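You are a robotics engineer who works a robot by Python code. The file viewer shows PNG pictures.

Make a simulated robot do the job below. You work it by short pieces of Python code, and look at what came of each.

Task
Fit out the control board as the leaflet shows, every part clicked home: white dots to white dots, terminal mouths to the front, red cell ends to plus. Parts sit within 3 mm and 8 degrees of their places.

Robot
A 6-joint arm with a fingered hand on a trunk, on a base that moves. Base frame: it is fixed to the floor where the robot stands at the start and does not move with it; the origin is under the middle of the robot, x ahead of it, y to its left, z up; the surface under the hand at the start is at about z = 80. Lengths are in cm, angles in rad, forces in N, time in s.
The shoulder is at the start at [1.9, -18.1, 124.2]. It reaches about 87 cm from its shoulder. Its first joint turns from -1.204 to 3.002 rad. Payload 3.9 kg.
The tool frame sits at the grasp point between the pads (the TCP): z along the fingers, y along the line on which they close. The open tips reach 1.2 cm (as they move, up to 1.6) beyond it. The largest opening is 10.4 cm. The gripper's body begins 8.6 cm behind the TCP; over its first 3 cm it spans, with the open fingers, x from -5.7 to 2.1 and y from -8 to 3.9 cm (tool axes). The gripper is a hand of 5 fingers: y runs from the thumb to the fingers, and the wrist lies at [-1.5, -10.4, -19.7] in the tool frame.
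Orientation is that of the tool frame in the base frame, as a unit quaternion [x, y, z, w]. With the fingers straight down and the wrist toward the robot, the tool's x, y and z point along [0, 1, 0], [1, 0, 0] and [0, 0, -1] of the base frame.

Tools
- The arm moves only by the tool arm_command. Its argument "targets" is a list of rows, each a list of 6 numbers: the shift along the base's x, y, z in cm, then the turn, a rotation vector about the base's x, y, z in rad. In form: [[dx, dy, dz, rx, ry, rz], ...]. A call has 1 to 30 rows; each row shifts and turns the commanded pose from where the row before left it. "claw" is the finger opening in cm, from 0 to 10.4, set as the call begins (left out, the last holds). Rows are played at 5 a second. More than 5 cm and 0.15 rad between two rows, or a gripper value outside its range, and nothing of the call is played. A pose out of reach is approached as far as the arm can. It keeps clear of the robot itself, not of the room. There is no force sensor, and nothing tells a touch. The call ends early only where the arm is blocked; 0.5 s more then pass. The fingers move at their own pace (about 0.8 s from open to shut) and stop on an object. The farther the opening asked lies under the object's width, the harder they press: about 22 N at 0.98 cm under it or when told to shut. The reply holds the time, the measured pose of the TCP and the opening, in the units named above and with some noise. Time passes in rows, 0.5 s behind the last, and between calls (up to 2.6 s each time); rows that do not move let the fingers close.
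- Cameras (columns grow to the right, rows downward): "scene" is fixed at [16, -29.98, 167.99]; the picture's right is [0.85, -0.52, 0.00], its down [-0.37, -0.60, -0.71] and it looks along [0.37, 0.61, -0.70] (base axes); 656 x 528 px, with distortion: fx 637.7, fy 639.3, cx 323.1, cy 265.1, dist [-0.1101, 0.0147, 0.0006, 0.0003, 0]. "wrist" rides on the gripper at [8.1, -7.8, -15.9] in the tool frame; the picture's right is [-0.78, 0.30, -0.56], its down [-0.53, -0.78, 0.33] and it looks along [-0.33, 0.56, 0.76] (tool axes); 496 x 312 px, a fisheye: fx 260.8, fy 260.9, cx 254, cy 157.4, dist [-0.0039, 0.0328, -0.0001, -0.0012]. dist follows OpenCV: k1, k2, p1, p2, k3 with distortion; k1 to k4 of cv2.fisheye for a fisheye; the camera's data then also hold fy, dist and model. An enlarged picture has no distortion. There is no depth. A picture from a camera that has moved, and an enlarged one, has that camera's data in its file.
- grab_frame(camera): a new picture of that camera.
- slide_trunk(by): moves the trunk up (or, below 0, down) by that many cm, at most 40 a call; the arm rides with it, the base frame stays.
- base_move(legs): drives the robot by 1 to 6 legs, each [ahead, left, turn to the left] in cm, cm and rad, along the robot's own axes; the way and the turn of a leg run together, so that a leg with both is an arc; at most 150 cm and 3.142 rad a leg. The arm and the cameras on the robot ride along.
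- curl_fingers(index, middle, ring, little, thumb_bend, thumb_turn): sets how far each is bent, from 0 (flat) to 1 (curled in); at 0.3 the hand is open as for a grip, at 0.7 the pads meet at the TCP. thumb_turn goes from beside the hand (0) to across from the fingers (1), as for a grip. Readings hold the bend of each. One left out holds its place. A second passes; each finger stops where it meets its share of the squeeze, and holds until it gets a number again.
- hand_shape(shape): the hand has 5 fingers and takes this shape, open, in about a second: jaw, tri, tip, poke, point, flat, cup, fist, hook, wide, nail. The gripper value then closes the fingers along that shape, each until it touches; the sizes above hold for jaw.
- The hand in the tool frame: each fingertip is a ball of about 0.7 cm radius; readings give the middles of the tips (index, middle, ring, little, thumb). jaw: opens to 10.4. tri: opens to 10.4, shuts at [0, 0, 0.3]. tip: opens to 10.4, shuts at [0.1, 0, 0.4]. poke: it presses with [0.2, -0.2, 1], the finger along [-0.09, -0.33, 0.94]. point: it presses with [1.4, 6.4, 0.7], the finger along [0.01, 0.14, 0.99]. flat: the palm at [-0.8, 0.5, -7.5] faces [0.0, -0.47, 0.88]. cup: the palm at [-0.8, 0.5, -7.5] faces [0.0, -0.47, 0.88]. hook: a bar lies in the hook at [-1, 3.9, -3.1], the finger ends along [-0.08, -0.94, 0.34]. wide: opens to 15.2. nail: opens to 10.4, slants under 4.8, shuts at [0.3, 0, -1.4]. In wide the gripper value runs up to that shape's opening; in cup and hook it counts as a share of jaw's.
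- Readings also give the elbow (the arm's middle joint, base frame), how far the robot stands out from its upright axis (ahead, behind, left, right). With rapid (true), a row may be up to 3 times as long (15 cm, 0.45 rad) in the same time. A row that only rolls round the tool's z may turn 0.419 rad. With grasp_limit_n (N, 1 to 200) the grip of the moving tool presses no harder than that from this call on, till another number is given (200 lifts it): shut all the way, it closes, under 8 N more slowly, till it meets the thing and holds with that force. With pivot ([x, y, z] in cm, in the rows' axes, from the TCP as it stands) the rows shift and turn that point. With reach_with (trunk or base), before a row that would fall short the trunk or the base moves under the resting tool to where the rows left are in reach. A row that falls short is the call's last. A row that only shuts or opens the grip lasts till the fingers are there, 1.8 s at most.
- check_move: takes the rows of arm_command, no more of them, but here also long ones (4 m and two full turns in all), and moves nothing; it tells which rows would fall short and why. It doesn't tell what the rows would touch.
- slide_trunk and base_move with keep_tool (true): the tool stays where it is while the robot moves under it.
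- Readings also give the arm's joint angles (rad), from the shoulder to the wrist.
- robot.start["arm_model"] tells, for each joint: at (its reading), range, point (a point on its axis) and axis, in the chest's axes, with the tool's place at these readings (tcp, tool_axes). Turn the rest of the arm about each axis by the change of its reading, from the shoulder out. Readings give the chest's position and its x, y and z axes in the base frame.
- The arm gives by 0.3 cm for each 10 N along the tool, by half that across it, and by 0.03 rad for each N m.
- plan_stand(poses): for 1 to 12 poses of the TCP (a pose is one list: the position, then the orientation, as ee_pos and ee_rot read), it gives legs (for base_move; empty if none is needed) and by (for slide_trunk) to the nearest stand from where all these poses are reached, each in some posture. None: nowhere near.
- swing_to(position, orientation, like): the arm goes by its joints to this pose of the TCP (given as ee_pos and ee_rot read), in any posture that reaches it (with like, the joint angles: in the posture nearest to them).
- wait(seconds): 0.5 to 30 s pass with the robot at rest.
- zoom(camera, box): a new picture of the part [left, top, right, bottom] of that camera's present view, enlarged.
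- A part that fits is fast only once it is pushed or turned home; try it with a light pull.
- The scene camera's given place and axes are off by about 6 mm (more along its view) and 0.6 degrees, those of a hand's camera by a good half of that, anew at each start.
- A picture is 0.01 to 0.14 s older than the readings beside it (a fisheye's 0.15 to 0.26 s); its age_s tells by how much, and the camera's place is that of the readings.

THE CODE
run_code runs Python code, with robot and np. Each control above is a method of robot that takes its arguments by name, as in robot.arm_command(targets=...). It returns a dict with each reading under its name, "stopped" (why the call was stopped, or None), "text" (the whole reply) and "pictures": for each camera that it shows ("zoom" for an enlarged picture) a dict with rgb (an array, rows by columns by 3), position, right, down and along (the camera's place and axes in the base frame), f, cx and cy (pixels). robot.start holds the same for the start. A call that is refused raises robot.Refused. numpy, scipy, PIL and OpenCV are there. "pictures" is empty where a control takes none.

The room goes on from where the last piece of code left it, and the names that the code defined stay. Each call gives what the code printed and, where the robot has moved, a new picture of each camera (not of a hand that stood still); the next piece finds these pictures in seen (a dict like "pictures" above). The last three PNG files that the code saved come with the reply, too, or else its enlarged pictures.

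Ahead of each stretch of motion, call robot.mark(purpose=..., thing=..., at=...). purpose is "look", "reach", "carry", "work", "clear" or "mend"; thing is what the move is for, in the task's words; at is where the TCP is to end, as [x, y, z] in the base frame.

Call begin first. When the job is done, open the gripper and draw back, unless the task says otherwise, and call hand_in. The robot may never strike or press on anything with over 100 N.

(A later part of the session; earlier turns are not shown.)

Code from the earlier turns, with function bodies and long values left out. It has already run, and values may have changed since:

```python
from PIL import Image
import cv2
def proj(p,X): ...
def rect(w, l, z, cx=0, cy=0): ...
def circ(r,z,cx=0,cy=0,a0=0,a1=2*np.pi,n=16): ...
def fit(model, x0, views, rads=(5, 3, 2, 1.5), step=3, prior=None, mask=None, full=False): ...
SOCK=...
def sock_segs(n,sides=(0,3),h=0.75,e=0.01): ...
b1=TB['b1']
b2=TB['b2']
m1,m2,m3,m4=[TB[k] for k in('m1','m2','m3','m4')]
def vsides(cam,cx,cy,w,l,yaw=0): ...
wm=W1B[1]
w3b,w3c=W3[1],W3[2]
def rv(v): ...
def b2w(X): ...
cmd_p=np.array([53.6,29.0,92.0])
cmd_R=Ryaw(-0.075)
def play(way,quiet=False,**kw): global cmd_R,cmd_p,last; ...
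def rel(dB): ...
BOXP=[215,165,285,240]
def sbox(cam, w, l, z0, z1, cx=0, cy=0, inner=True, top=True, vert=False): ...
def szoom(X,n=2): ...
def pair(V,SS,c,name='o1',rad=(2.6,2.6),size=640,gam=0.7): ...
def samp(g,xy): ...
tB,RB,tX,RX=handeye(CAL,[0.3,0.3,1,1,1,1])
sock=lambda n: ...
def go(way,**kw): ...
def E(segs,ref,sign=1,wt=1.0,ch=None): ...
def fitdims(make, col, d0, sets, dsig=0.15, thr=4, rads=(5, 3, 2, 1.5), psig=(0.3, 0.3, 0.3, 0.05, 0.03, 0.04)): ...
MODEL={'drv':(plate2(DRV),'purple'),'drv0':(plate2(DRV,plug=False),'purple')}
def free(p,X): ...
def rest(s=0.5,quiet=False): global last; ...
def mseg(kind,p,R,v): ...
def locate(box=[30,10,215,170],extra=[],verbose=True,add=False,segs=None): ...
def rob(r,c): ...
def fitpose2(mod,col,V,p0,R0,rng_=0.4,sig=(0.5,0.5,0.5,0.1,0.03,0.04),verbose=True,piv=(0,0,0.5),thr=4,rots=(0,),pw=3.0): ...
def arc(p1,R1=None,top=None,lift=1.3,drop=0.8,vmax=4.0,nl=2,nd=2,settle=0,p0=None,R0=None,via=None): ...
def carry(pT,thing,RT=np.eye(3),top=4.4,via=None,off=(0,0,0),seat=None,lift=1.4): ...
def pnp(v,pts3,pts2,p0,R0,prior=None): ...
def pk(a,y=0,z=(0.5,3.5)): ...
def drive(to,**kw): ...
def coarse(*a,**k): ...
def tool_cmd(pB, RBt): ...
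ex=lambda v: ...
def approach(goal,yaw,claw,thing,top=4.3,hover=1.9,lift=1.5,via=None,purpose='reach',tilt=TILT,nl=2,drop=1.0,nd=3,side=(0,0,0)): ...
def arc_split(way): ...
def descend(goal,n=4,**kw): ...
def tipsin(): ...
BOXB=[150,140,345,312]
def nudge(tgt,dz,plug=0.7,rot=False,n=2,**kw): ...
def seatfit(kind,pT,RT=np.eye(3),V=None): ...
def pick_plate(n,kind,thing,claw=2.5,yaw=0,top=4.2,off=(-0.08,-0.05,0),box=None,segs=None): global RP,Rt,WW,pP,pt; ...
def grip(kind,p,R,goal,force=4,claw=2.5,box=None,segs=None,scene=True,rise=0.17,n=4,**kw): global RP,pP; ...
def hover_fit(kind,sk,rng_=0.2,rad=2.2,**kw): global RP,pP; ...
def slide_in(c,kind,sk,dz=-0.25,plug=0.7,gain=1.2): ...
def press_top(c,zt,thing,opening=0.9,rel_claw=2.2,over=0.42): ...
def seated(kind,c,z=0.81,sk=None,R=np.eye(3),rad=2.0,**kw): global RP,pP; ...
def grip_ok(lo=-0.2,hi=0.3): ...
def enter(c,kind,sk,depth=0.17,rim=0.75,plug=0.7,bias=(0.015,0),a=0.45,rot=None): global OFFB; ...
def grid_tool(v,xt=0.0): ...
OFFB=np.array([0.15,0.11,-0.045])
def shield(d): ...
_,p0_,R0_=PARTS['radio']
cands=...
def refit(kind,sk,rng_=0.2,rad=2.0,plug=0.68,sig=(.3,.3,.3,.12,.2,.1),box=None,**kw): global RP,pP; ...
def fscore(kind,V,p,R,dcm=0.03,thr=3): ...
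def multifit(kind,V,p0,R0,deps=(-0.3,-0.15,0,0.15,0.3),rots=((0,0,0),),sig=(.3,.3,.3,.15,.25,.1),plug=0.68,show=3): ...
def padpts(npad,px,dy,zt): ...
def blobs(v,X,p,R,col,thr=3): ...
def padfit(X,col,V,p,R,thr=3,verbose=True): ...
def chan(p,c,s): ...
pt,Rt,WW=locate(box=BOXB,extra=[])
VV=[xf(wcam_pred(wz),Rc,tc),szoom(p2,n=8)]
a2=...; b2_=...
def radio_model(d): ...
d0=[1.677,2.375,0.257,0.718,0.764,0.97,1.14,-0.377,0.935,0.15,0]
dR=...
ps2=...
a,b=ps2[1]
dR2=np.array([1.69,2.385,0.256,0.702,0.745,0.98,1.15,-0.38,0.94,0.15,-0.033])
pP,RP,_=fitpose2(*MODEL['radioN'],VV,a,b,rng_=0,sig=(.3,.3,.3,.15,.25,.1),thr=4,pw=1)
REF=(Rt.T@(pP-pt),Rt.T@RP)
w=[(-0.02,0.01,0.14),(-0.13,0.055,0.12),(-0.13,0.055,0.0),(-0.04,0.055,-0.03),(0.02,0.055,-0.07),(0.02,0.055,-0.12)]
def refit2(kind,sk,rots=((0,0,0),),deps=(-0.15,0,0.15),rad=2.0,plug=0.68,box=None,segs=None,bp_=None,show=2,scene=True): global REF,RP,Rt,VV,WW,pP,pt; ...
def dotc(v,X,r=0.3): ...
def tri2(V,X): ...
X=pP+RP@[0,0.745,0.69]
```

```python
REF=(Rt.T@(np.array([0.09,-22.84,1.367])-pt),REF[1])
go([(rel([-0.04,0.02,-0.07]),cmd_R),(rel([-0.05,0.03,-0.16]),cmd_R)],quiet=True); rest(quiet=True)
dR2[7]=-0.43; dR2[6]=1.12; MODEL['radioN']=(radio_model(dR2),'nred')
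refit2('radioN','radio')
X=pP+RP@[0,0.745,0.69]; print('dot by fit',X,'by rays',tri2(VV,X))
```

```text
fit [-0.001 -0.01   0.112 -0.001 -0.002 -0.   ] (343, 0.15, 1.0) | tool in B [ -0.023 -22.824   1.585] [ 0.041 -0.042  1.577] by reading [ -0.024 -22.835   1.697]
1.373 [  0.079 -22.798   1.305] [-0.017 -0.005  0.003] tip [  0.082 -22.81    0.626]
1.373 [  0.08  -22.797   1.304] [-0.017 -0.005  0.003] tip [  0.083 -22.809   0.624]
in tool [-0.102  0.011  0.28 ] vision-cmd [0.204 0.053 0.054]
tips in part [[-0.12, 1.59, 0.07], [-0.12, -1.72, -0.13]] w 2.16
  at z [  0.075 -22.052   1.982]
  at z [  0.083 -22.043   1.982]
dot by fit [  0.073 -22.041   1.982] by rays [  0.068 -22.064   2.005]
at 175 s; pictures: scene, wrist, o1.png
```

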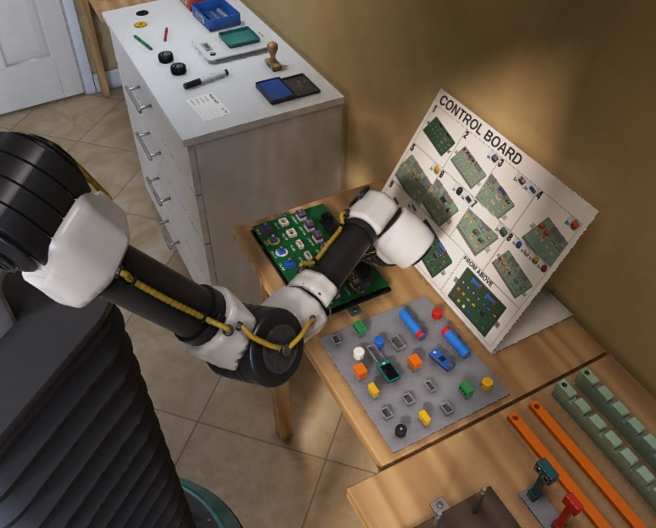

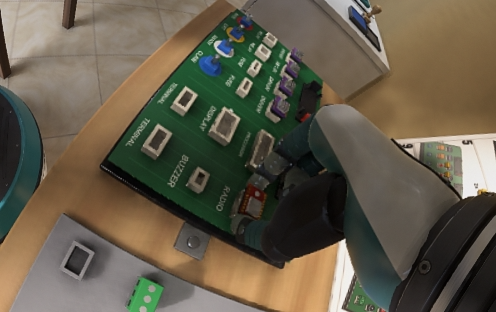

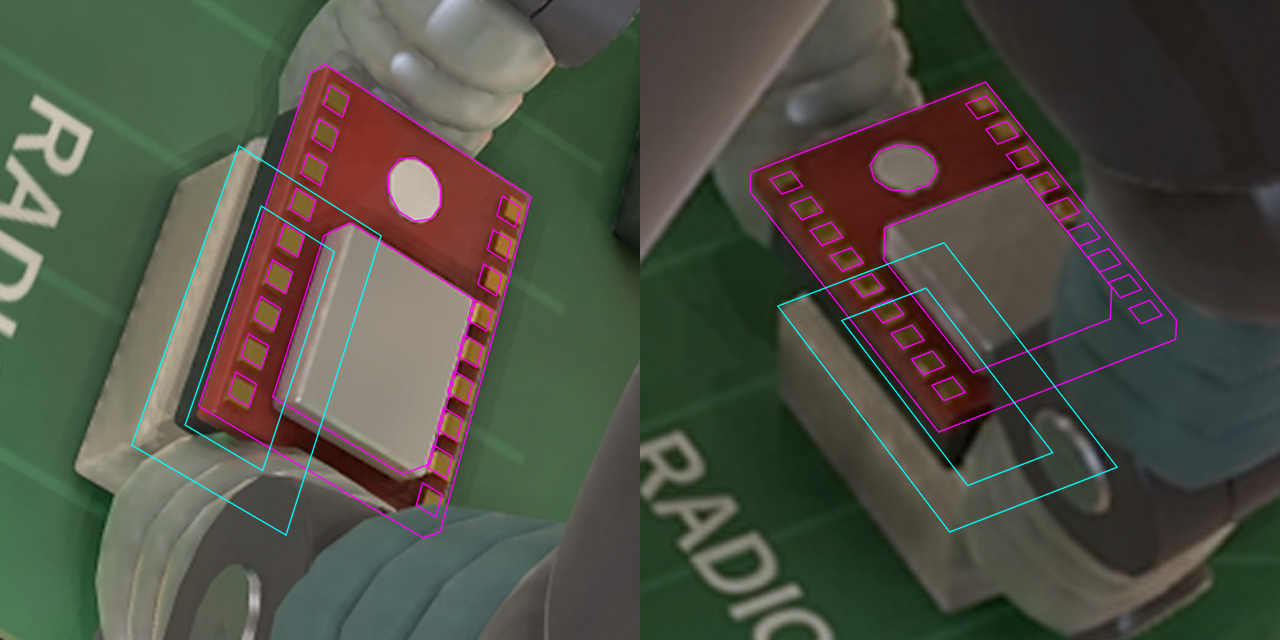

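```python
prevV=VV; prev=(pP,RP,pt)
go([(rel([-0.02,0.05,0.0]),cmd_R),(rel([-0.03,0.08,-0.05]),cmd_R)],quiet=True); rest(quiet=True)
refit2('radioN','radio')
X=pP+RP@[0,0.745,0.69]; print('dot by fit',X,'by rays',tri2(VV,X))
```

```text
fit [-0.013 -0.029  0.044 -0.    -0.001  0.002] (343, 0.13, 1.0) | tool in B [ -0.04  -22.818   1.543] [ 0.041 -0.04   1.578] by reading [ -0.053 -22.847   1.587]
1.333 [  0.041 -22.793   1.317] [-0.04  -0.017 -0.014] tip [  0.053 -22.821   0.638]
1.324 [  0.05  -22.784   1.304] [-0.049 -0.02  -0.019] tip [  0.063 -22.818   0.625]
in tool [-0.082  0.012  0.227] vision-cmd [ 0.217 -0.022  0.063]
tips in part [[-0.12, 1.56, -0.05], [-0.07, -1.71, -0.22]] w 1.94
  at z [  0.042 -22.035   1.977]
  at z [  0.032 -22.023   1.977]
dot by fit [  0.04  -22.021   1.977] by rays [ -0.005 -22.089   2.057]
at 176 s; pictures: scene, wrist, o1.png
```

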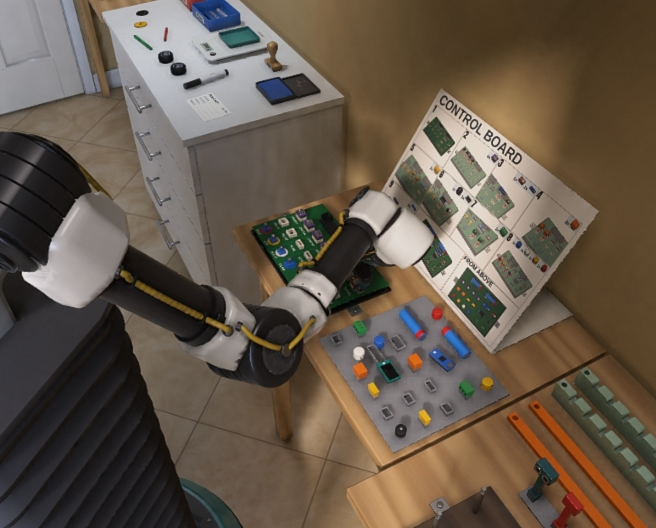

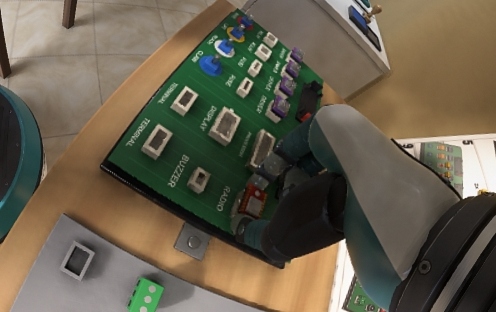

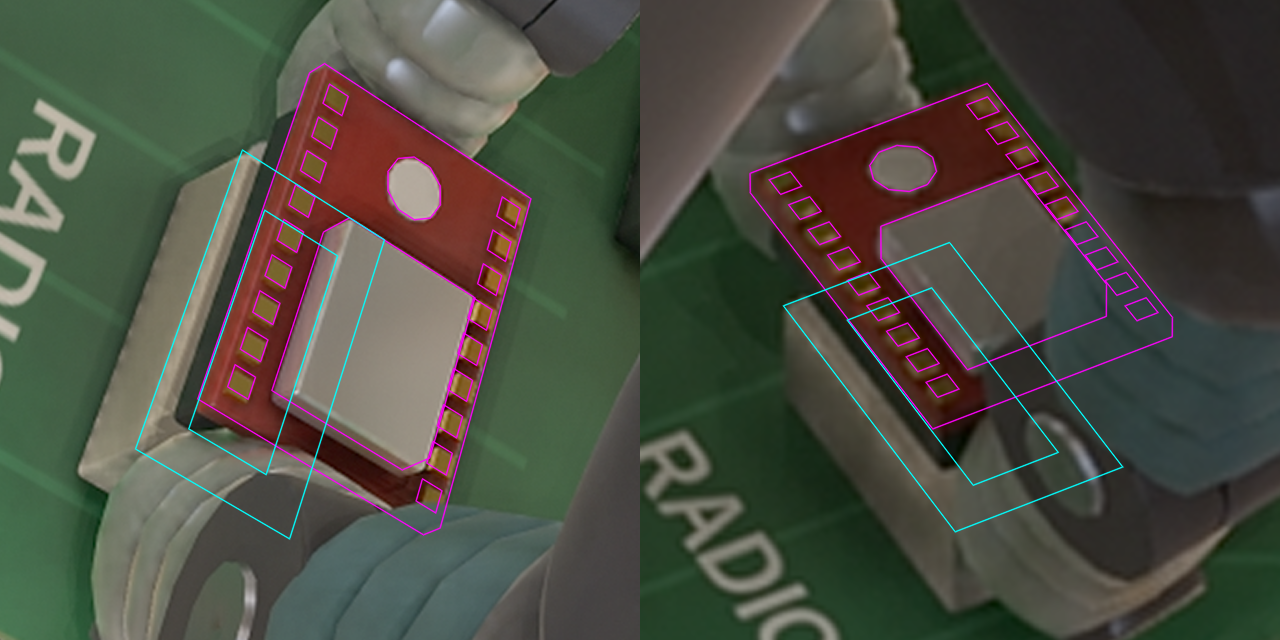

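```python
go([(rel([0.0,0.06,0.04]),cmd_R),(rel([0.0,0.11,0.02]),cmd_R)],quiet=True); rest(quiet=True)
refit2('radioN','radio')
X=pP+RP@[0,0.745,0.69]; print('dot by fit',X,'by rays',tri2(VV,X)); print(last['joint angles'])
```

```text
fit [-0.022  0.097  0.003 -0.001 -0.001 -0.   ] (344, 0.14, 0.99) | tool in B [ -0.045 -22.755   1.473] [ 0.04  -0.039  1.577] by reading [ -0.068 -22.657   1.477]
1.303 [ -0.029 -22.807   1.403] [-0.095 -0.018 -0.022] tip [ -0.017 -22.871   0.727]
1.269 [  0.03  -22.739   1.314] [-0.113 -0.036 -0.028] tip [  0.053 -22.817   0.639]
in tool [-0.016 -0.055  0.067] vision-cmd [ 0.212 -0.068 -0.027]
tips in part [[-0.07, 1.65, -0.11], [0.0, -1.61, -0.46]] w 1.9
  at z [ -0.025 -22.002   2.019]
  at z [ -0.049 -21.961   2.019]
dot by fit [ -0.024 -21.999   2.019] by rays [ -0.169 -22.17    2.273]
[0.346, 0.436, 0.0, 1.272, 1.011, -1.279, -1.08]
at 177 s; pictures: scene, wrist, o1.png
```

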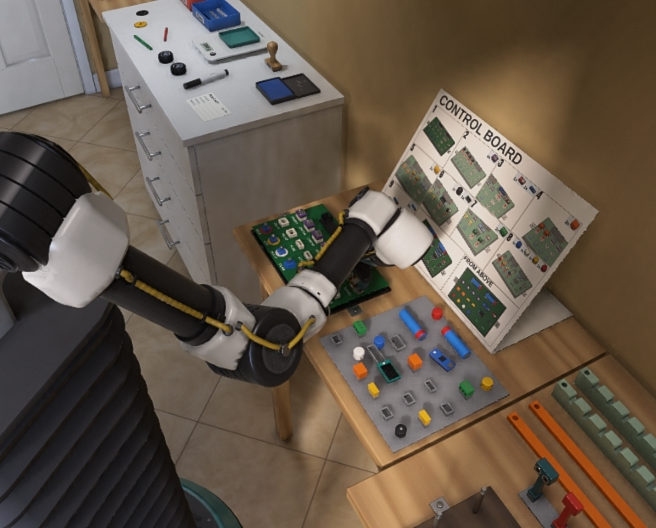

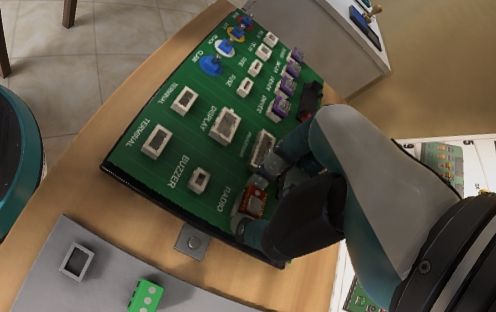

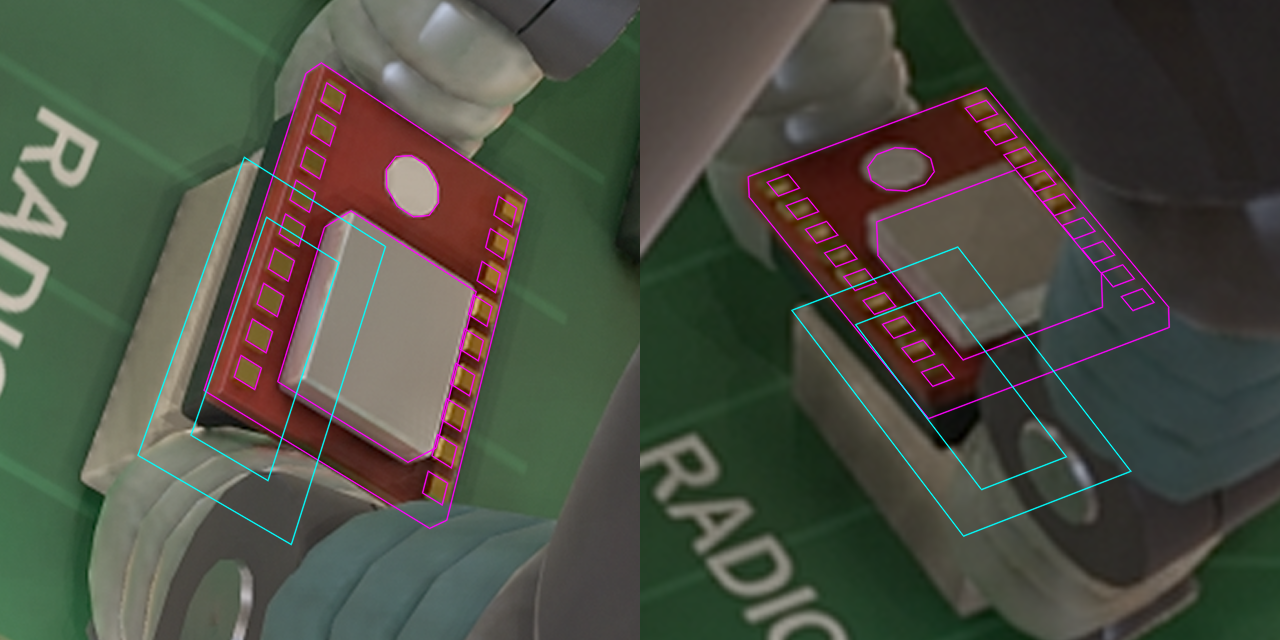

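```python
robot.mark(purpose='work',thing='radio',at=b2w([0,-22.8,1.6]).round(1).tolist())
play([(rel([0,0,0.05]),cmd_R)],claw=2.9,quiet=True); rest(quiet=True)
REF=(Rt.T@(np.array([0,-22.8,1.2])-pt),Rt.T@rv(np.array([-0.05,0,0])))
refit2('radioN','radio',rots=((0,0,0),(-0.2,0,0)),deps=(-0.2,0,0.2,0.4),show=3)
```

```text
fit [-0.122 -0.135  0.029  0.001 -0.002  0.002] (347, 0.13, 1.0) | tool in B [ -0.007 -22.627   1.427] [ 0.043 -0.04   1.578] by reading [ -0.13  -22.763   1.457]
1.558 [ -0.012 -22.708   1.367] [-0.179 -0.029 -0.005] tip [  0.007 -22.829   0.698]
1.558 [ -0.012 -22.708   1.367] [-0.179 -0.029 -0.005] tip [  0.007 -22.829   0.698]
1.558 [ -0.012 -22.708   1.367] [-0.179 -0.029 -0.005] tip [  0.007 -22.829   0.698]
in tool [ 0.005 -0.084  0.056] vision-cmd [ 0.25   0.059 -0.123]
tips in part [[-0.06, 2.29, 0.16], [0.04, -1.93, -0.73]] w 2.81
at 179 s; pictures: scene, wrist, o1.png
```

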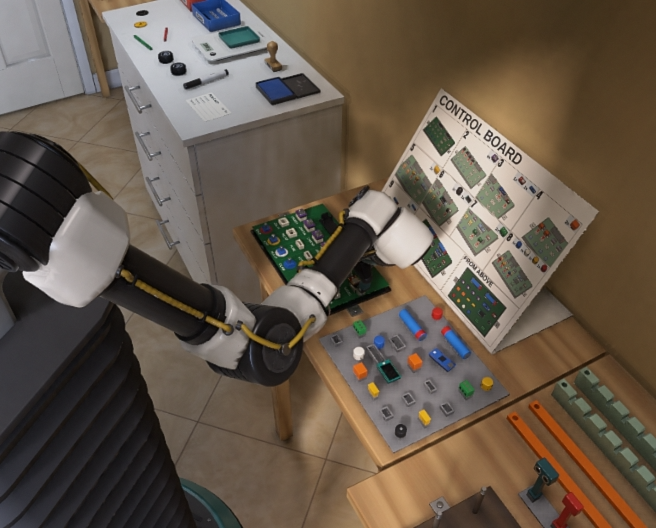

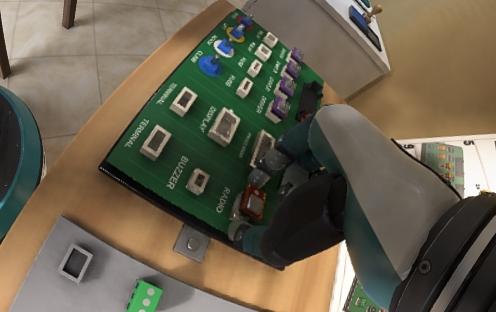

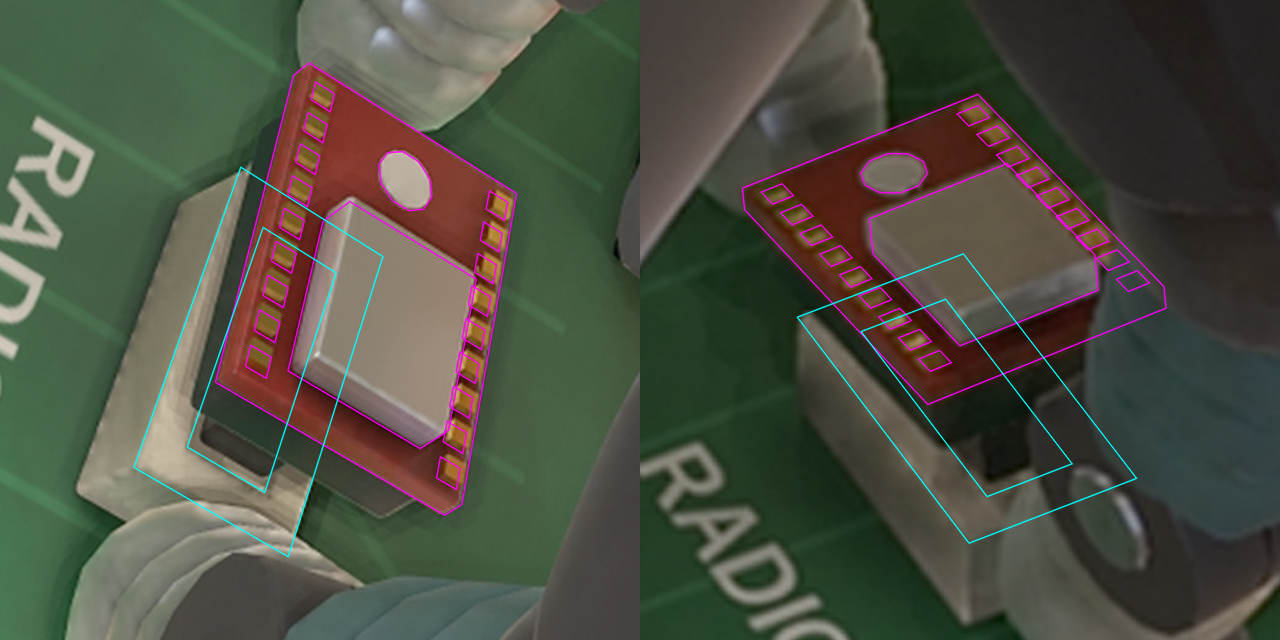

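```python
pt,Rt,W3=locate(box=BOXB,extra=[[225,195,262,232]])
V2=[W3[1],szoom(pP,n=8)]
for v in V2:
    cam=RP.T@(v['position']-pP)
PL_=lambda v:np.array(sbox(RP.T@(v['position']-pP),0.5,1.5,-0.68,-0.05,top=False,vert=True)+sbox(RP.T@(v['position']-pP),1.4,2.2,-0.05,0.49,top=False,vert=True))@RP.T+pP
c=pP+RP@[0,-0.75,-0.5]
pair(V2,[[] for v in V2],c,rad=(0.9,0.9),size=700,name='o1',gam=0.5)
pair(V2,[[PL_(v),sock('radio')(v)] for v in V2],c,rad=(0.9,0.9),size=700,name='o2',gam=0.5)
```

```text
fit [-0.122 -0.136  0.029  0.001 -0.002  0.002] (347, 0.13, 1.0) | tool in B [ -0.007 -22.627   1.427] [ 0.043 -0.04   1.578] by reading [ -0.13  -22.763   1.457]
at 179 s; pictures: o1.png, o2.png
```

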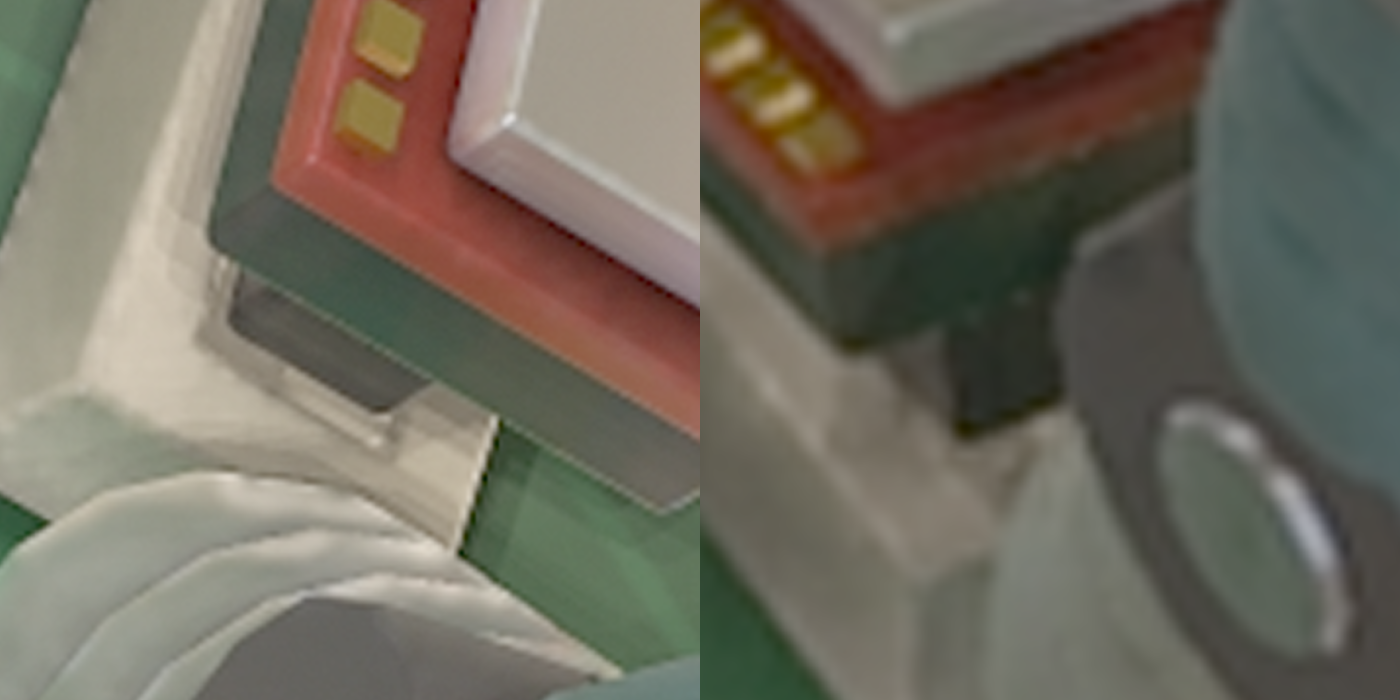

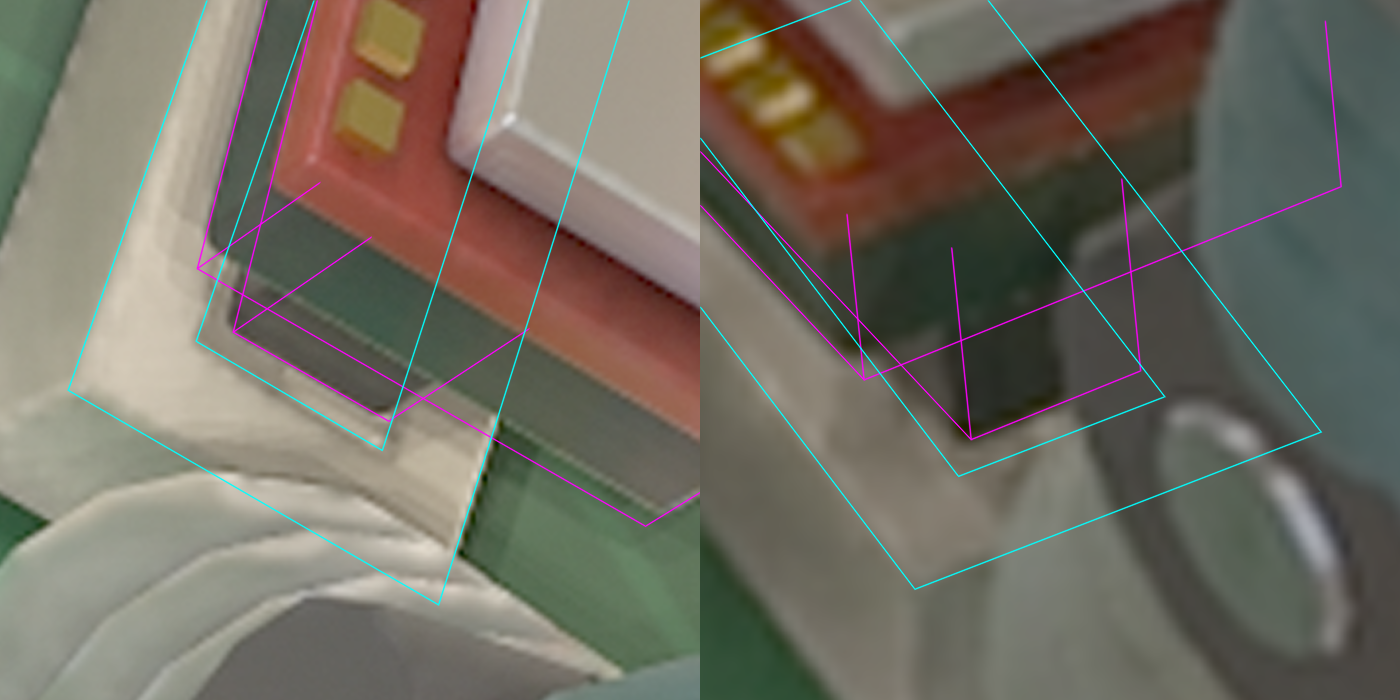

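```python
OFFR=np.array([0.19,0.08,-0.05])
def cB(X,off=None): return b2w(np.array(X,float)-(OFFB if off is None else off))
robot.mark(purpose='work',thing='radio',at=b2w([0,-22.3,2.5]).round(1).tolist())
go([(cB([0,-22.65,2.3],OFFR),cmd_R),(cB([0,-22.6,3.3],OFFR),cmd_R),(cB([0,-22.2,3.75],OFFR),cmd_R)],quiet=True,grasp_limit_n=22)
go([(cB(x,OFFR),cmd_R) for x in([0,-22.0,3.72],[0,-22.0,3.42],[0,-22.15,3.27],[0,-22.27,3.1])],quiet=True,claw=0.3); rest()
pt,Rt,WW=locate(box=BOXB)
REF=(Rt.T@(np.array([0,-22.8,1.15])-pt),Rt.T)
refit2('radioN','radio',rots=((0,0,0),(-0.15,0,0)),deps=(-0.2,0,0.2),show=3)
```

```text
t 182.0 ee [62.91 37.44 85.09] ee-cmd [ 0.008 -0.065  0.247] [ 0.     0.    -0.003] w 0.5 tips [0.19, 0.31, 0.24] [0.03, -0.82, 0.16]
fit [-0.092 -0.012  0.108 -0.    -0.002 -0.001] (440, 0.13, 0.99) | tool in B [ -0.085 -22.403   3.289] [ 0.039 -0.04   1.576] by reading [ -0.177 -22.415   3.397]
fit [-0.089 -0.014  0.104 -0.    -0.002 -0.001] (441, 0.13, 0.99) | tool in B [ -0.088 -22.401   3.292] [ 0.039 -0.04   1.576] by reading [ -0.177 -22.415   3.397]
0.855 [ -0.017 -22.596   1.232] [-0.267 -0.016  0.021] tip [ -0.004 -22.775   0.576]
0.72 [  0.054 -22.738   1.178] [-0.384 -0.047 -0.033] tip [  0.081 -22.993   0.548]
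0.716 [ -0.078 -22.706   1.41 ] [-0.186 -0.023  0.064] tip [ -0.058 -22.831   0.742]
in tool [-0.069 -0.299  2.048] vision-cmd [ 0.102 -0.051  0.142]
tips in part [[-0.23, 0.02, 1.91], [-0.09, -1.08, 1.63]] w 0.5
at 182 s; pictures: scene, wrist, o1.png
```

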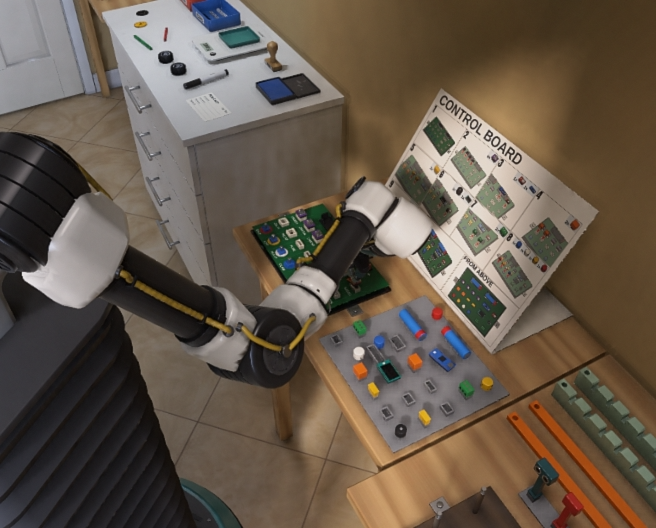

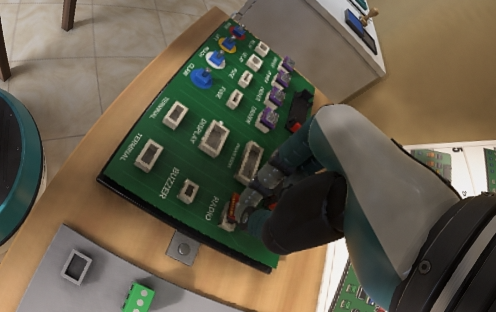

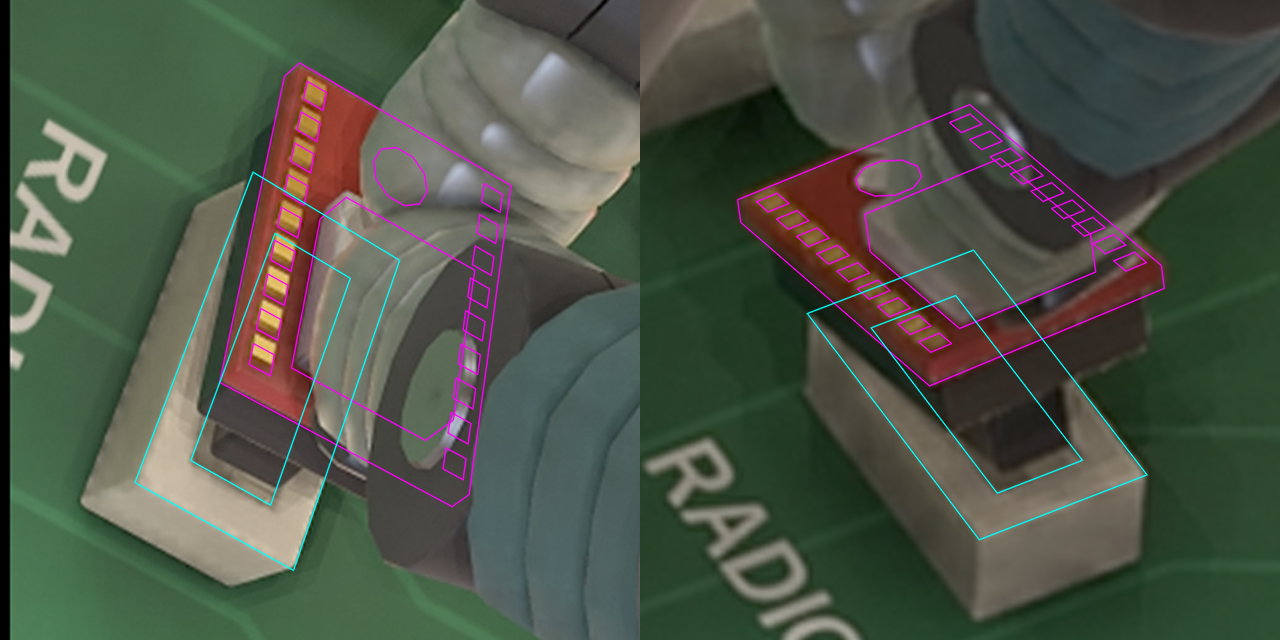

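```python
c=np.array([0,-22.8,0.75])
vs=[v for v in [b1,b2,m1,m2,m3,m4,wm,w3b,w3c] if (lambda uv:(5<uv[0]<v['rgb'].shape[1]-5) and (5<uv[1]<v['rgb'].shape[0]-5))(proj(v,c)[0])]
print(len(vs))
pair([vs[0],vs[0]],[[],[sock('radio')(vs[0])]],c,rad=(1.9,1.9),size=700,name='o1',gam=0.9)
pt,Rt,W3=locate(box=BOXB,extra=[[205,195,250,240],[168,172,208,212],[228,140,273,185]])
pair([W3[2],W3[3]],[[],[]],c,rad=(1,1),size=10,name='o2')
ims=[cv2.resize(((np.clip(v['rgb'],0,255)/255)**0.7*255).astype(np.uint8),(520,520),interpolation=cv2.INTER_CUBIC) for v in W3[1:]]
Image.fromarray(np.hstack(ims)).save('o2.png')
```

```text
1
fit [-0.09  -0.014  0.105 -0.    -0.002 -0.001] (440, 0.13, 0.99) | tool in B [ -0.088 -22.4     3.292] [ 0.039 -0.04   1.576] by reading [ -0.177 -22.415   3.397]
at 182 s; pictures: o1.png, o2.png
```

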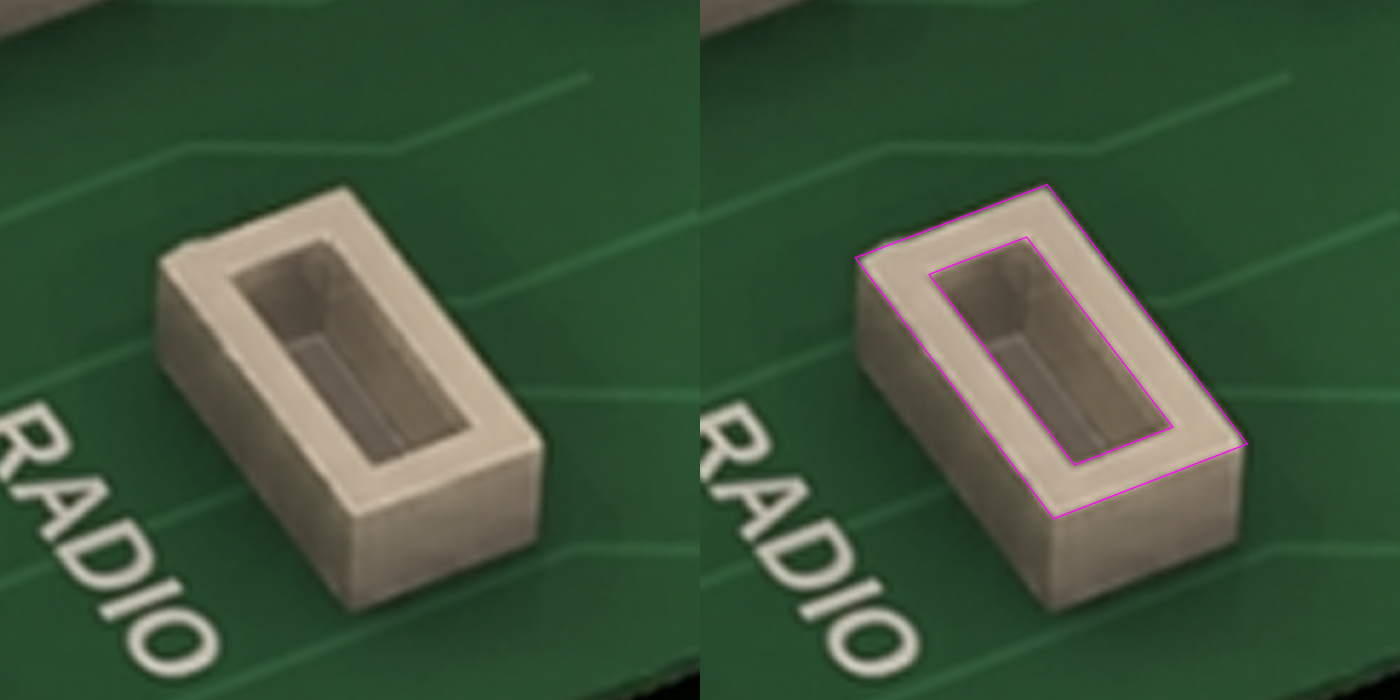

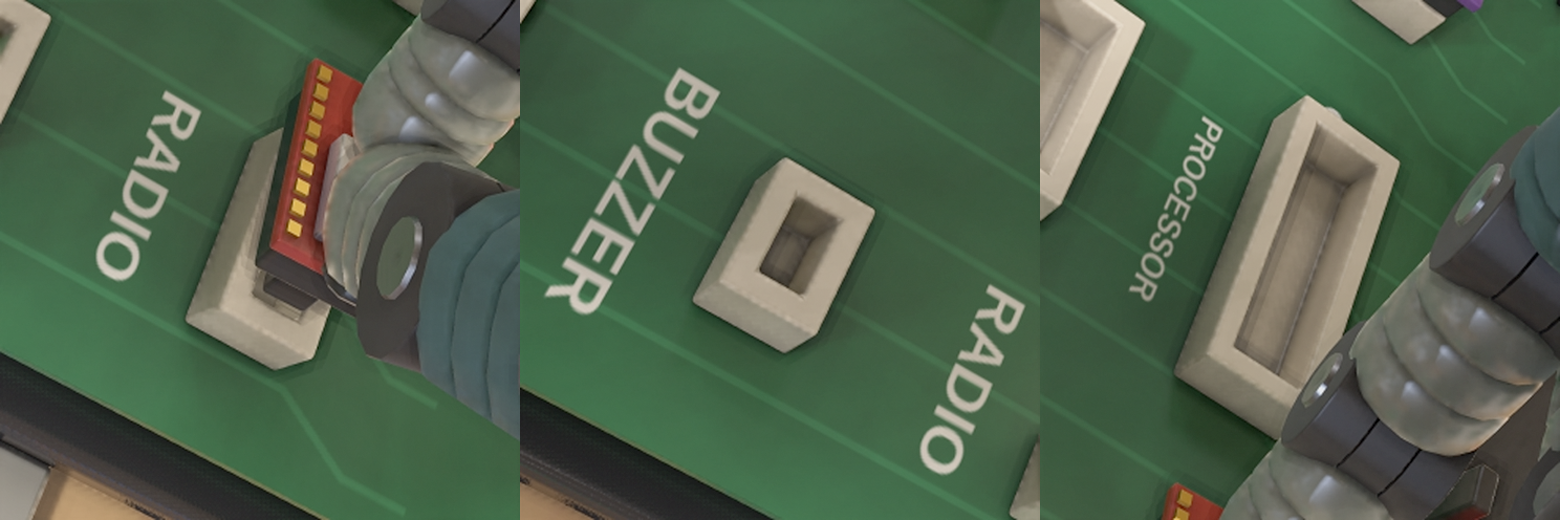

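```python
go([(rel(d),cmd_R) for d in([-0.08,0,0.05],[-0.2,-0.03,0.06],[-0.3,-0.08,0.02])],quiet=True); rest(quiet=True)
REF=(Rt.T@(np.array([0,-22.7,1.2])-pt-[-0.3,-0.08,0]),Rt.T@rv(np.array([-0.15,0,0])))
refit2('radioN','radio',rots=((0,0,0),(-0.12,0,0),(0.15,0,0),(-0.1,-0.12,0)),deps=(-0.2,0,0.2),show=3)
```

```text
fit [ 0.014 -0.052  0.134 -0.002 -0.002 -0.001] (430, 0.15, 0.98) | tool in B [ -0.269 -22.409   3.283] [ 0.037 -0.041  1.576] by reading [ -0.254 -22.461   3.417]
0.444 [ -0.099 -22.924   1.471] [-0.148  0.168  0.001] tip [ -0.212 -23.024   0.808]
0.432 [ -0.074 -22.77    1.245] [-0.11   0.242  0.02 ] tip [ -0.236 -22.845   0.589]
0.432 [ -0.074 -22.77    1.245] [-0.11   0.242  0.02 ] tip [ -0.236 -22.846   0.589]
in tool [-0.162 -0.606  1.784] vision-cmd [0.221 0.021 0.113]
tips in part [[-0.55, 1.07, 1.6], [-0.41, -0.63, 1.31]] w 0.27
at 184 s; pictures: scene, wrist, o1.png
```

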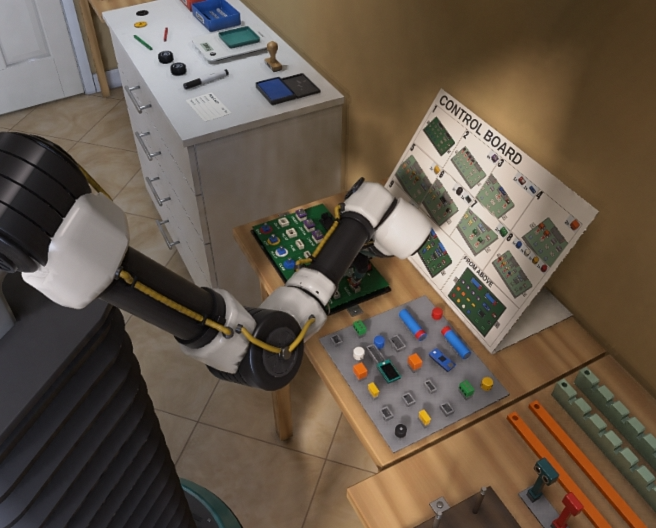

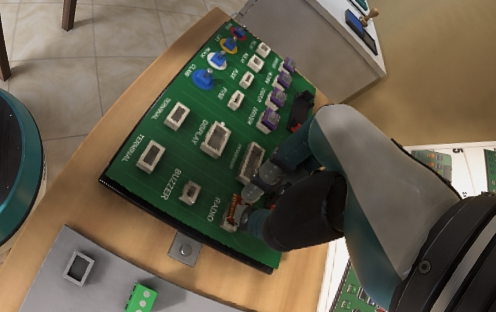

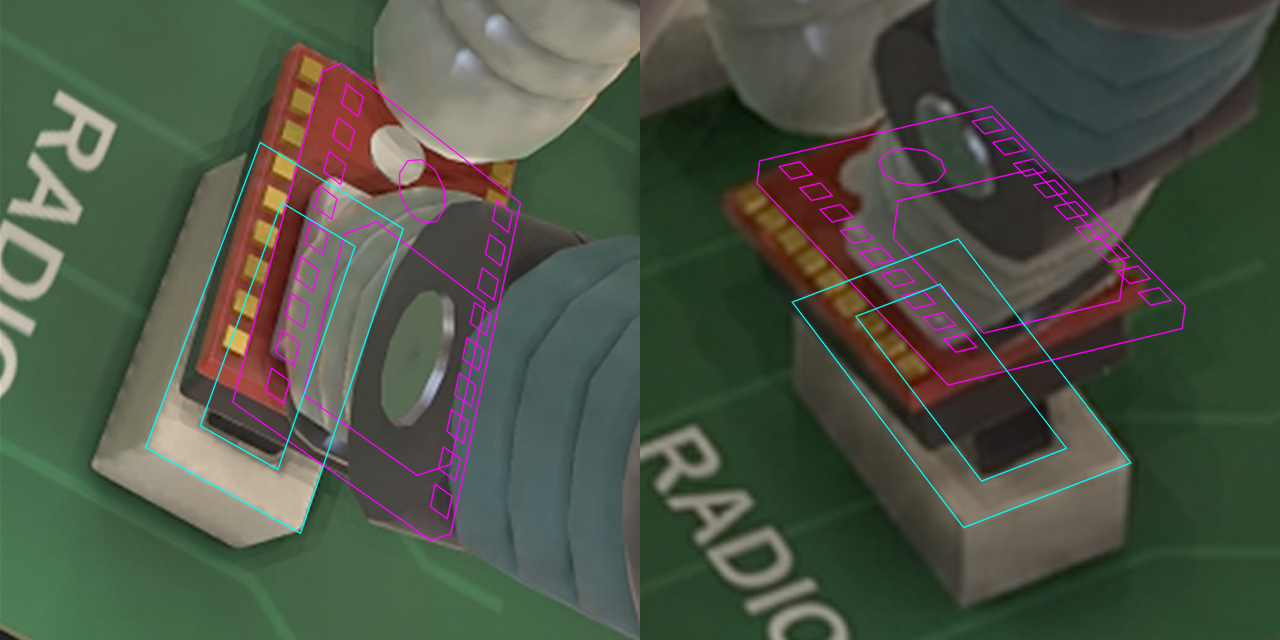

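```python
def radio_full(cam):
    S=radio_model(dR2)(cam)
    S=[e for e in S if not (e[0][:,0].min()>0.3 and e[0][:,2].min()>0.67)]
    b=rect(0.5,1.5,-0.68); hb=rect(1.45,2.15,0.0)
    sd=vsides(np.array(cam),0,0,0.5,1.5)
    S+=E([s for s in b if s[:,1].max()<-0.7],(0,0,-0.4),1,4,'black')
    S+=E([np.array([[x,-0.75,-0.66],[x,-0.75,-0.45]]) for x in(0.25,)],(0,-0.75,-0.5),1,3,'black')
    S+=E([s for s in hb if s[:,0].max()<-0.7],(0,0,0.3),1,1,'black')
    return S
MODEL['radioF']=(radio_full,'nred')
p1,R1,SS=multifit('radioF',VV,np.array([-0.1,-22.65,1.25]),rv(np.array([-0.22,-0.12,0])),rots=((0,0,0),(0.06,0,0),(0,-0.06,0),(0,0.06,0)),deps=(-0.15,0,0.15),show=5)
print(np.array([[x,y,-0.68] for x in(-.25,.25) for y in(-.75,.75)])@R1.T+p1)
pair(VV,[[SS[i],sock('radio')(v)] for i,v in enumerate(VV)],p1,rad=(1.7,1.7),size=750)
pair(VV,[[],[]],p1,rad=(1.7,1.7),size=750,name='o2',gam=0.55)
```

```text
1.365 [ -0.092 -22.714   1.306] [-0.167 -0.096  0.008] tip [ -0.027 -22.826   0.638]
1.365 [ -0.092 -22.714   1.306] [-0.167 -0.096  0.008] tip [ -0.027 -22.826   0.638]
1.365 [ -0.092 -22.713   1.305] [-0.167 -0.096  0.008] tip [ -0.026 -22.826   0.637]
1.365 [ -0.092 -22.713   1.305] [-0.167 -0.096  0.008] tip [ -0.026 -22.826   0.637]
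1.365 [ -0.091 -22.713   1.304] [-0.167 -0.096  0.008] tip [ -0.026 -22.826   0.637]
[[ -0.276 -23.57    0.739]
 [ -0.275 -22.091   0.49 ]
 [  0.222 -23.562   0.787]
 [  0.222 -22.083   0.538]]
at 184 s; pictures: o1.png, o2.png
```

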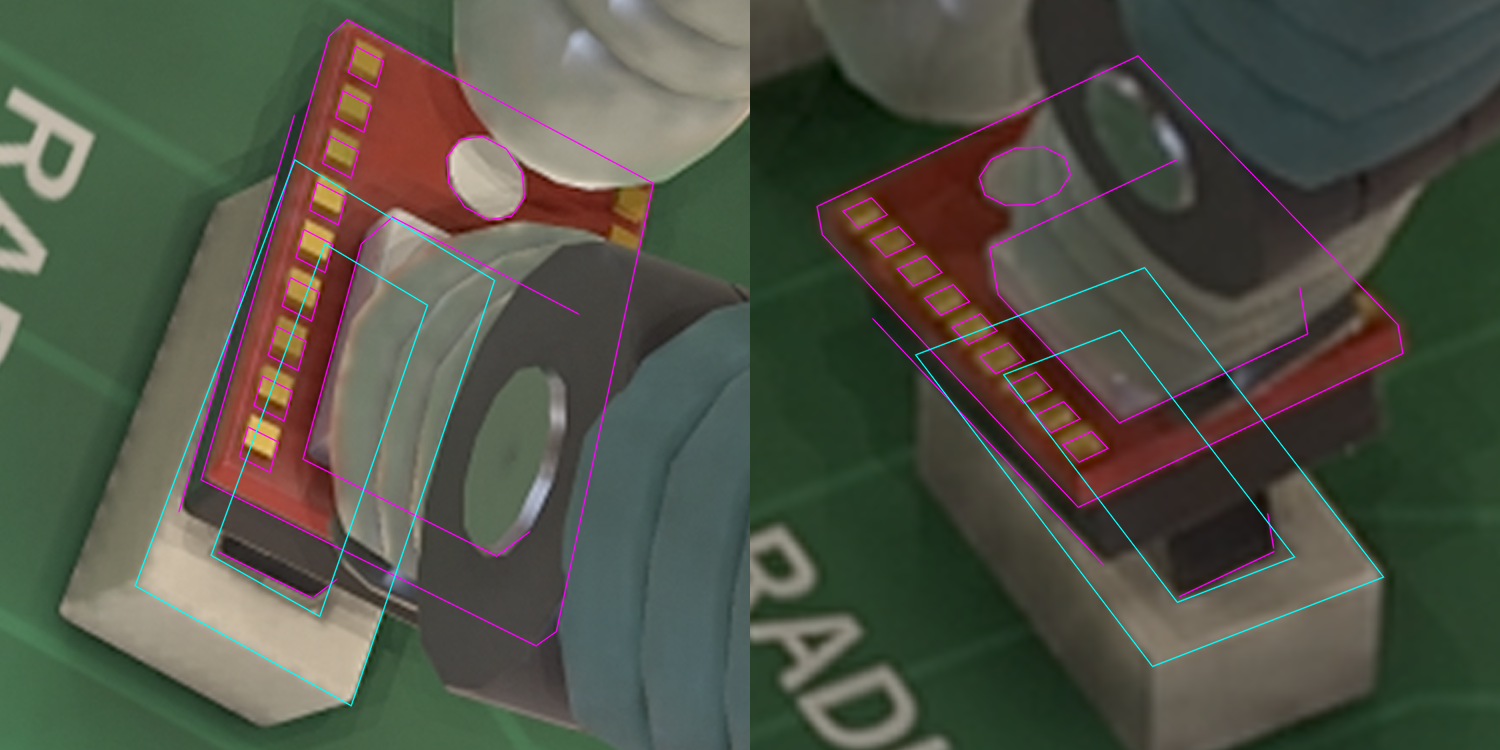

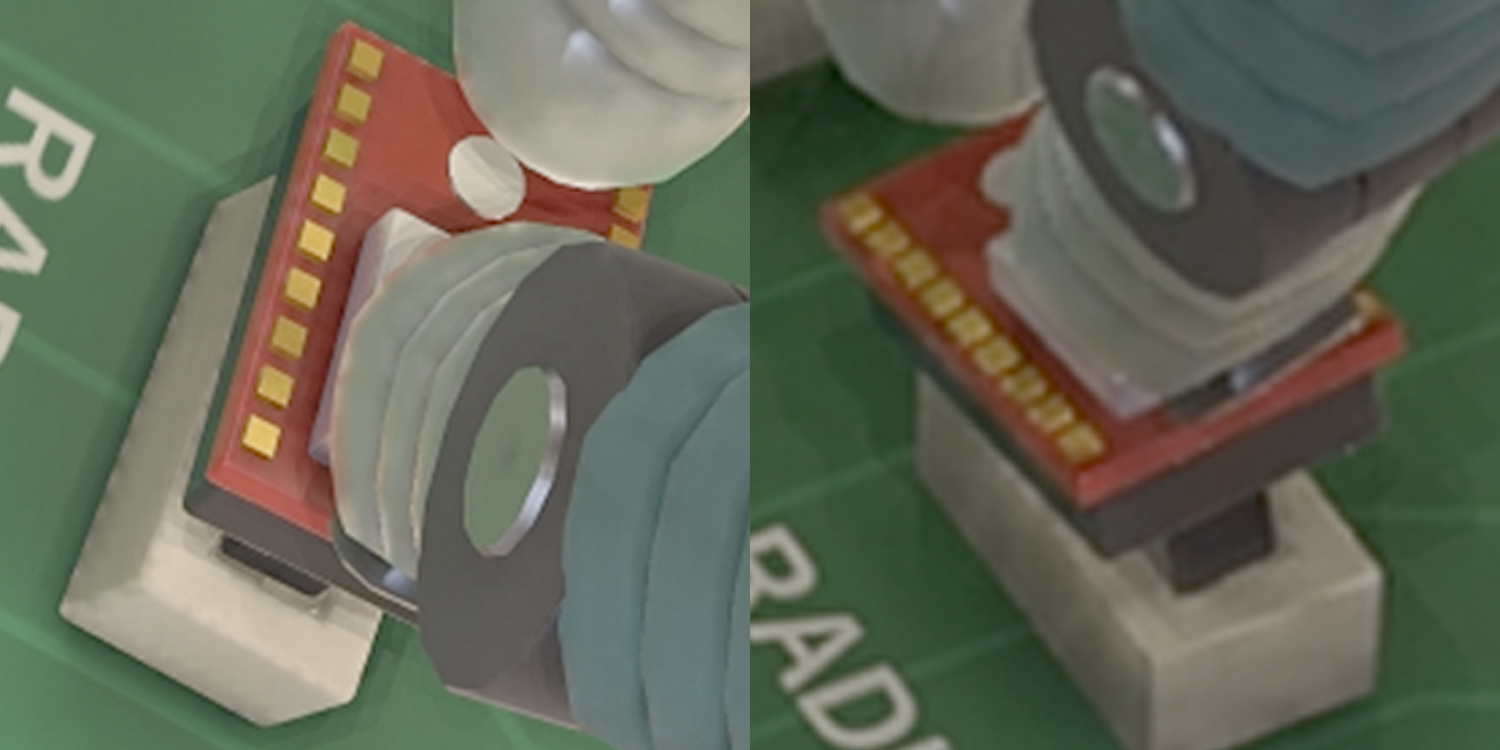

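```python
pP,RP=p1,R1
go([(rel(d),cmd_R) for d in([0.04,-0.1,0.06],[0.09,-0.22,0.06],[0.13,-0.32,0.02])],quiet=True); rest(quiet=True)
def refit3(kind,sk,p0,R0,rots=((0,0,0),),deps=(-0.15,0,0.15),rad=2.0,plug=0.68,box=None,segs=None,bp_=None,show=2,scene=True):
    global pt,Rt,WW,VV,pP,RP,REF
    pt,Rt,WW=locate(box=box or BOXB,extra=[bp_ or BOXP],segs=segs)
    VV=[WW[1],szoom(p0,n=4)]
    pP,RP,SS=multifit(kind,VV if scene else VV[:1],np.array(p0,float),R0,deps=deps,rots=rots,plug=plug,show=show); REF=(Rt.T@(pP-pt),Rt.T@RP)
    print('in tool',REF[0],'vision-cmd',pt-RB.T@(cmd_p-tB)); tipsin()
    pair(VV,[[mseg(kind,pP,RP,v)]+([sock(sk)(v)] if sk in SOCK else []) for v in VV],pP,rad=(rad,rad),size=700)
refit3('radioF','radio',[-0.03,-22.8,1.3],rv(np.array([-0.04,-0.03,0])),rots=((0,0,0),(-0.08,0,0),(0.06,0,0),(0,-0.06,0)),rad=1.7,show=3)
print(np.array([[x,y,-0.68] for x in(-.25,.25) for y in(-.75,.75)])@RP.T+pP)
```

```text
fit [-0.019 -0.048 -0.049 -0.001 -0.002  0.   ] (401, 0.13, 0.99) | tool in B [ -0.23  -22.734   3.146] [ 0.042 -0.04   1.577] by reading [ -0.249 -22.781   3.097]
0.547 [  0.265 -22.694   1.112] [-0.038 -0.168  0.004] tip [  0.379 -22.719   0.442]
0.546 [  0.265 -22.694   1.113] [-0.037 -0.168  0.004] tip [  0.379 -22.719   0.443]
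0.509 [  0.126 -22.855   1.425] [ 0.027 -0.166  0.026] tip [  0.238 -22.836   0.754]
in tool [-0.498 -0.07   2.032] vision-cmd [ 0.13   0.016 -0.044]
tips in part [[-0.32, 0.68, 1.83], [-0.19, -1.13, 1.71]] w 0.34
[[  0.133 -23.471   0.429]
 [  0.131 -21.972   0.372]
 [  0.626 -23.467   0.512]
 [  0.624 -21.968   0.456]]
at 186 s; pictures: scene, wrist, o1.png
```

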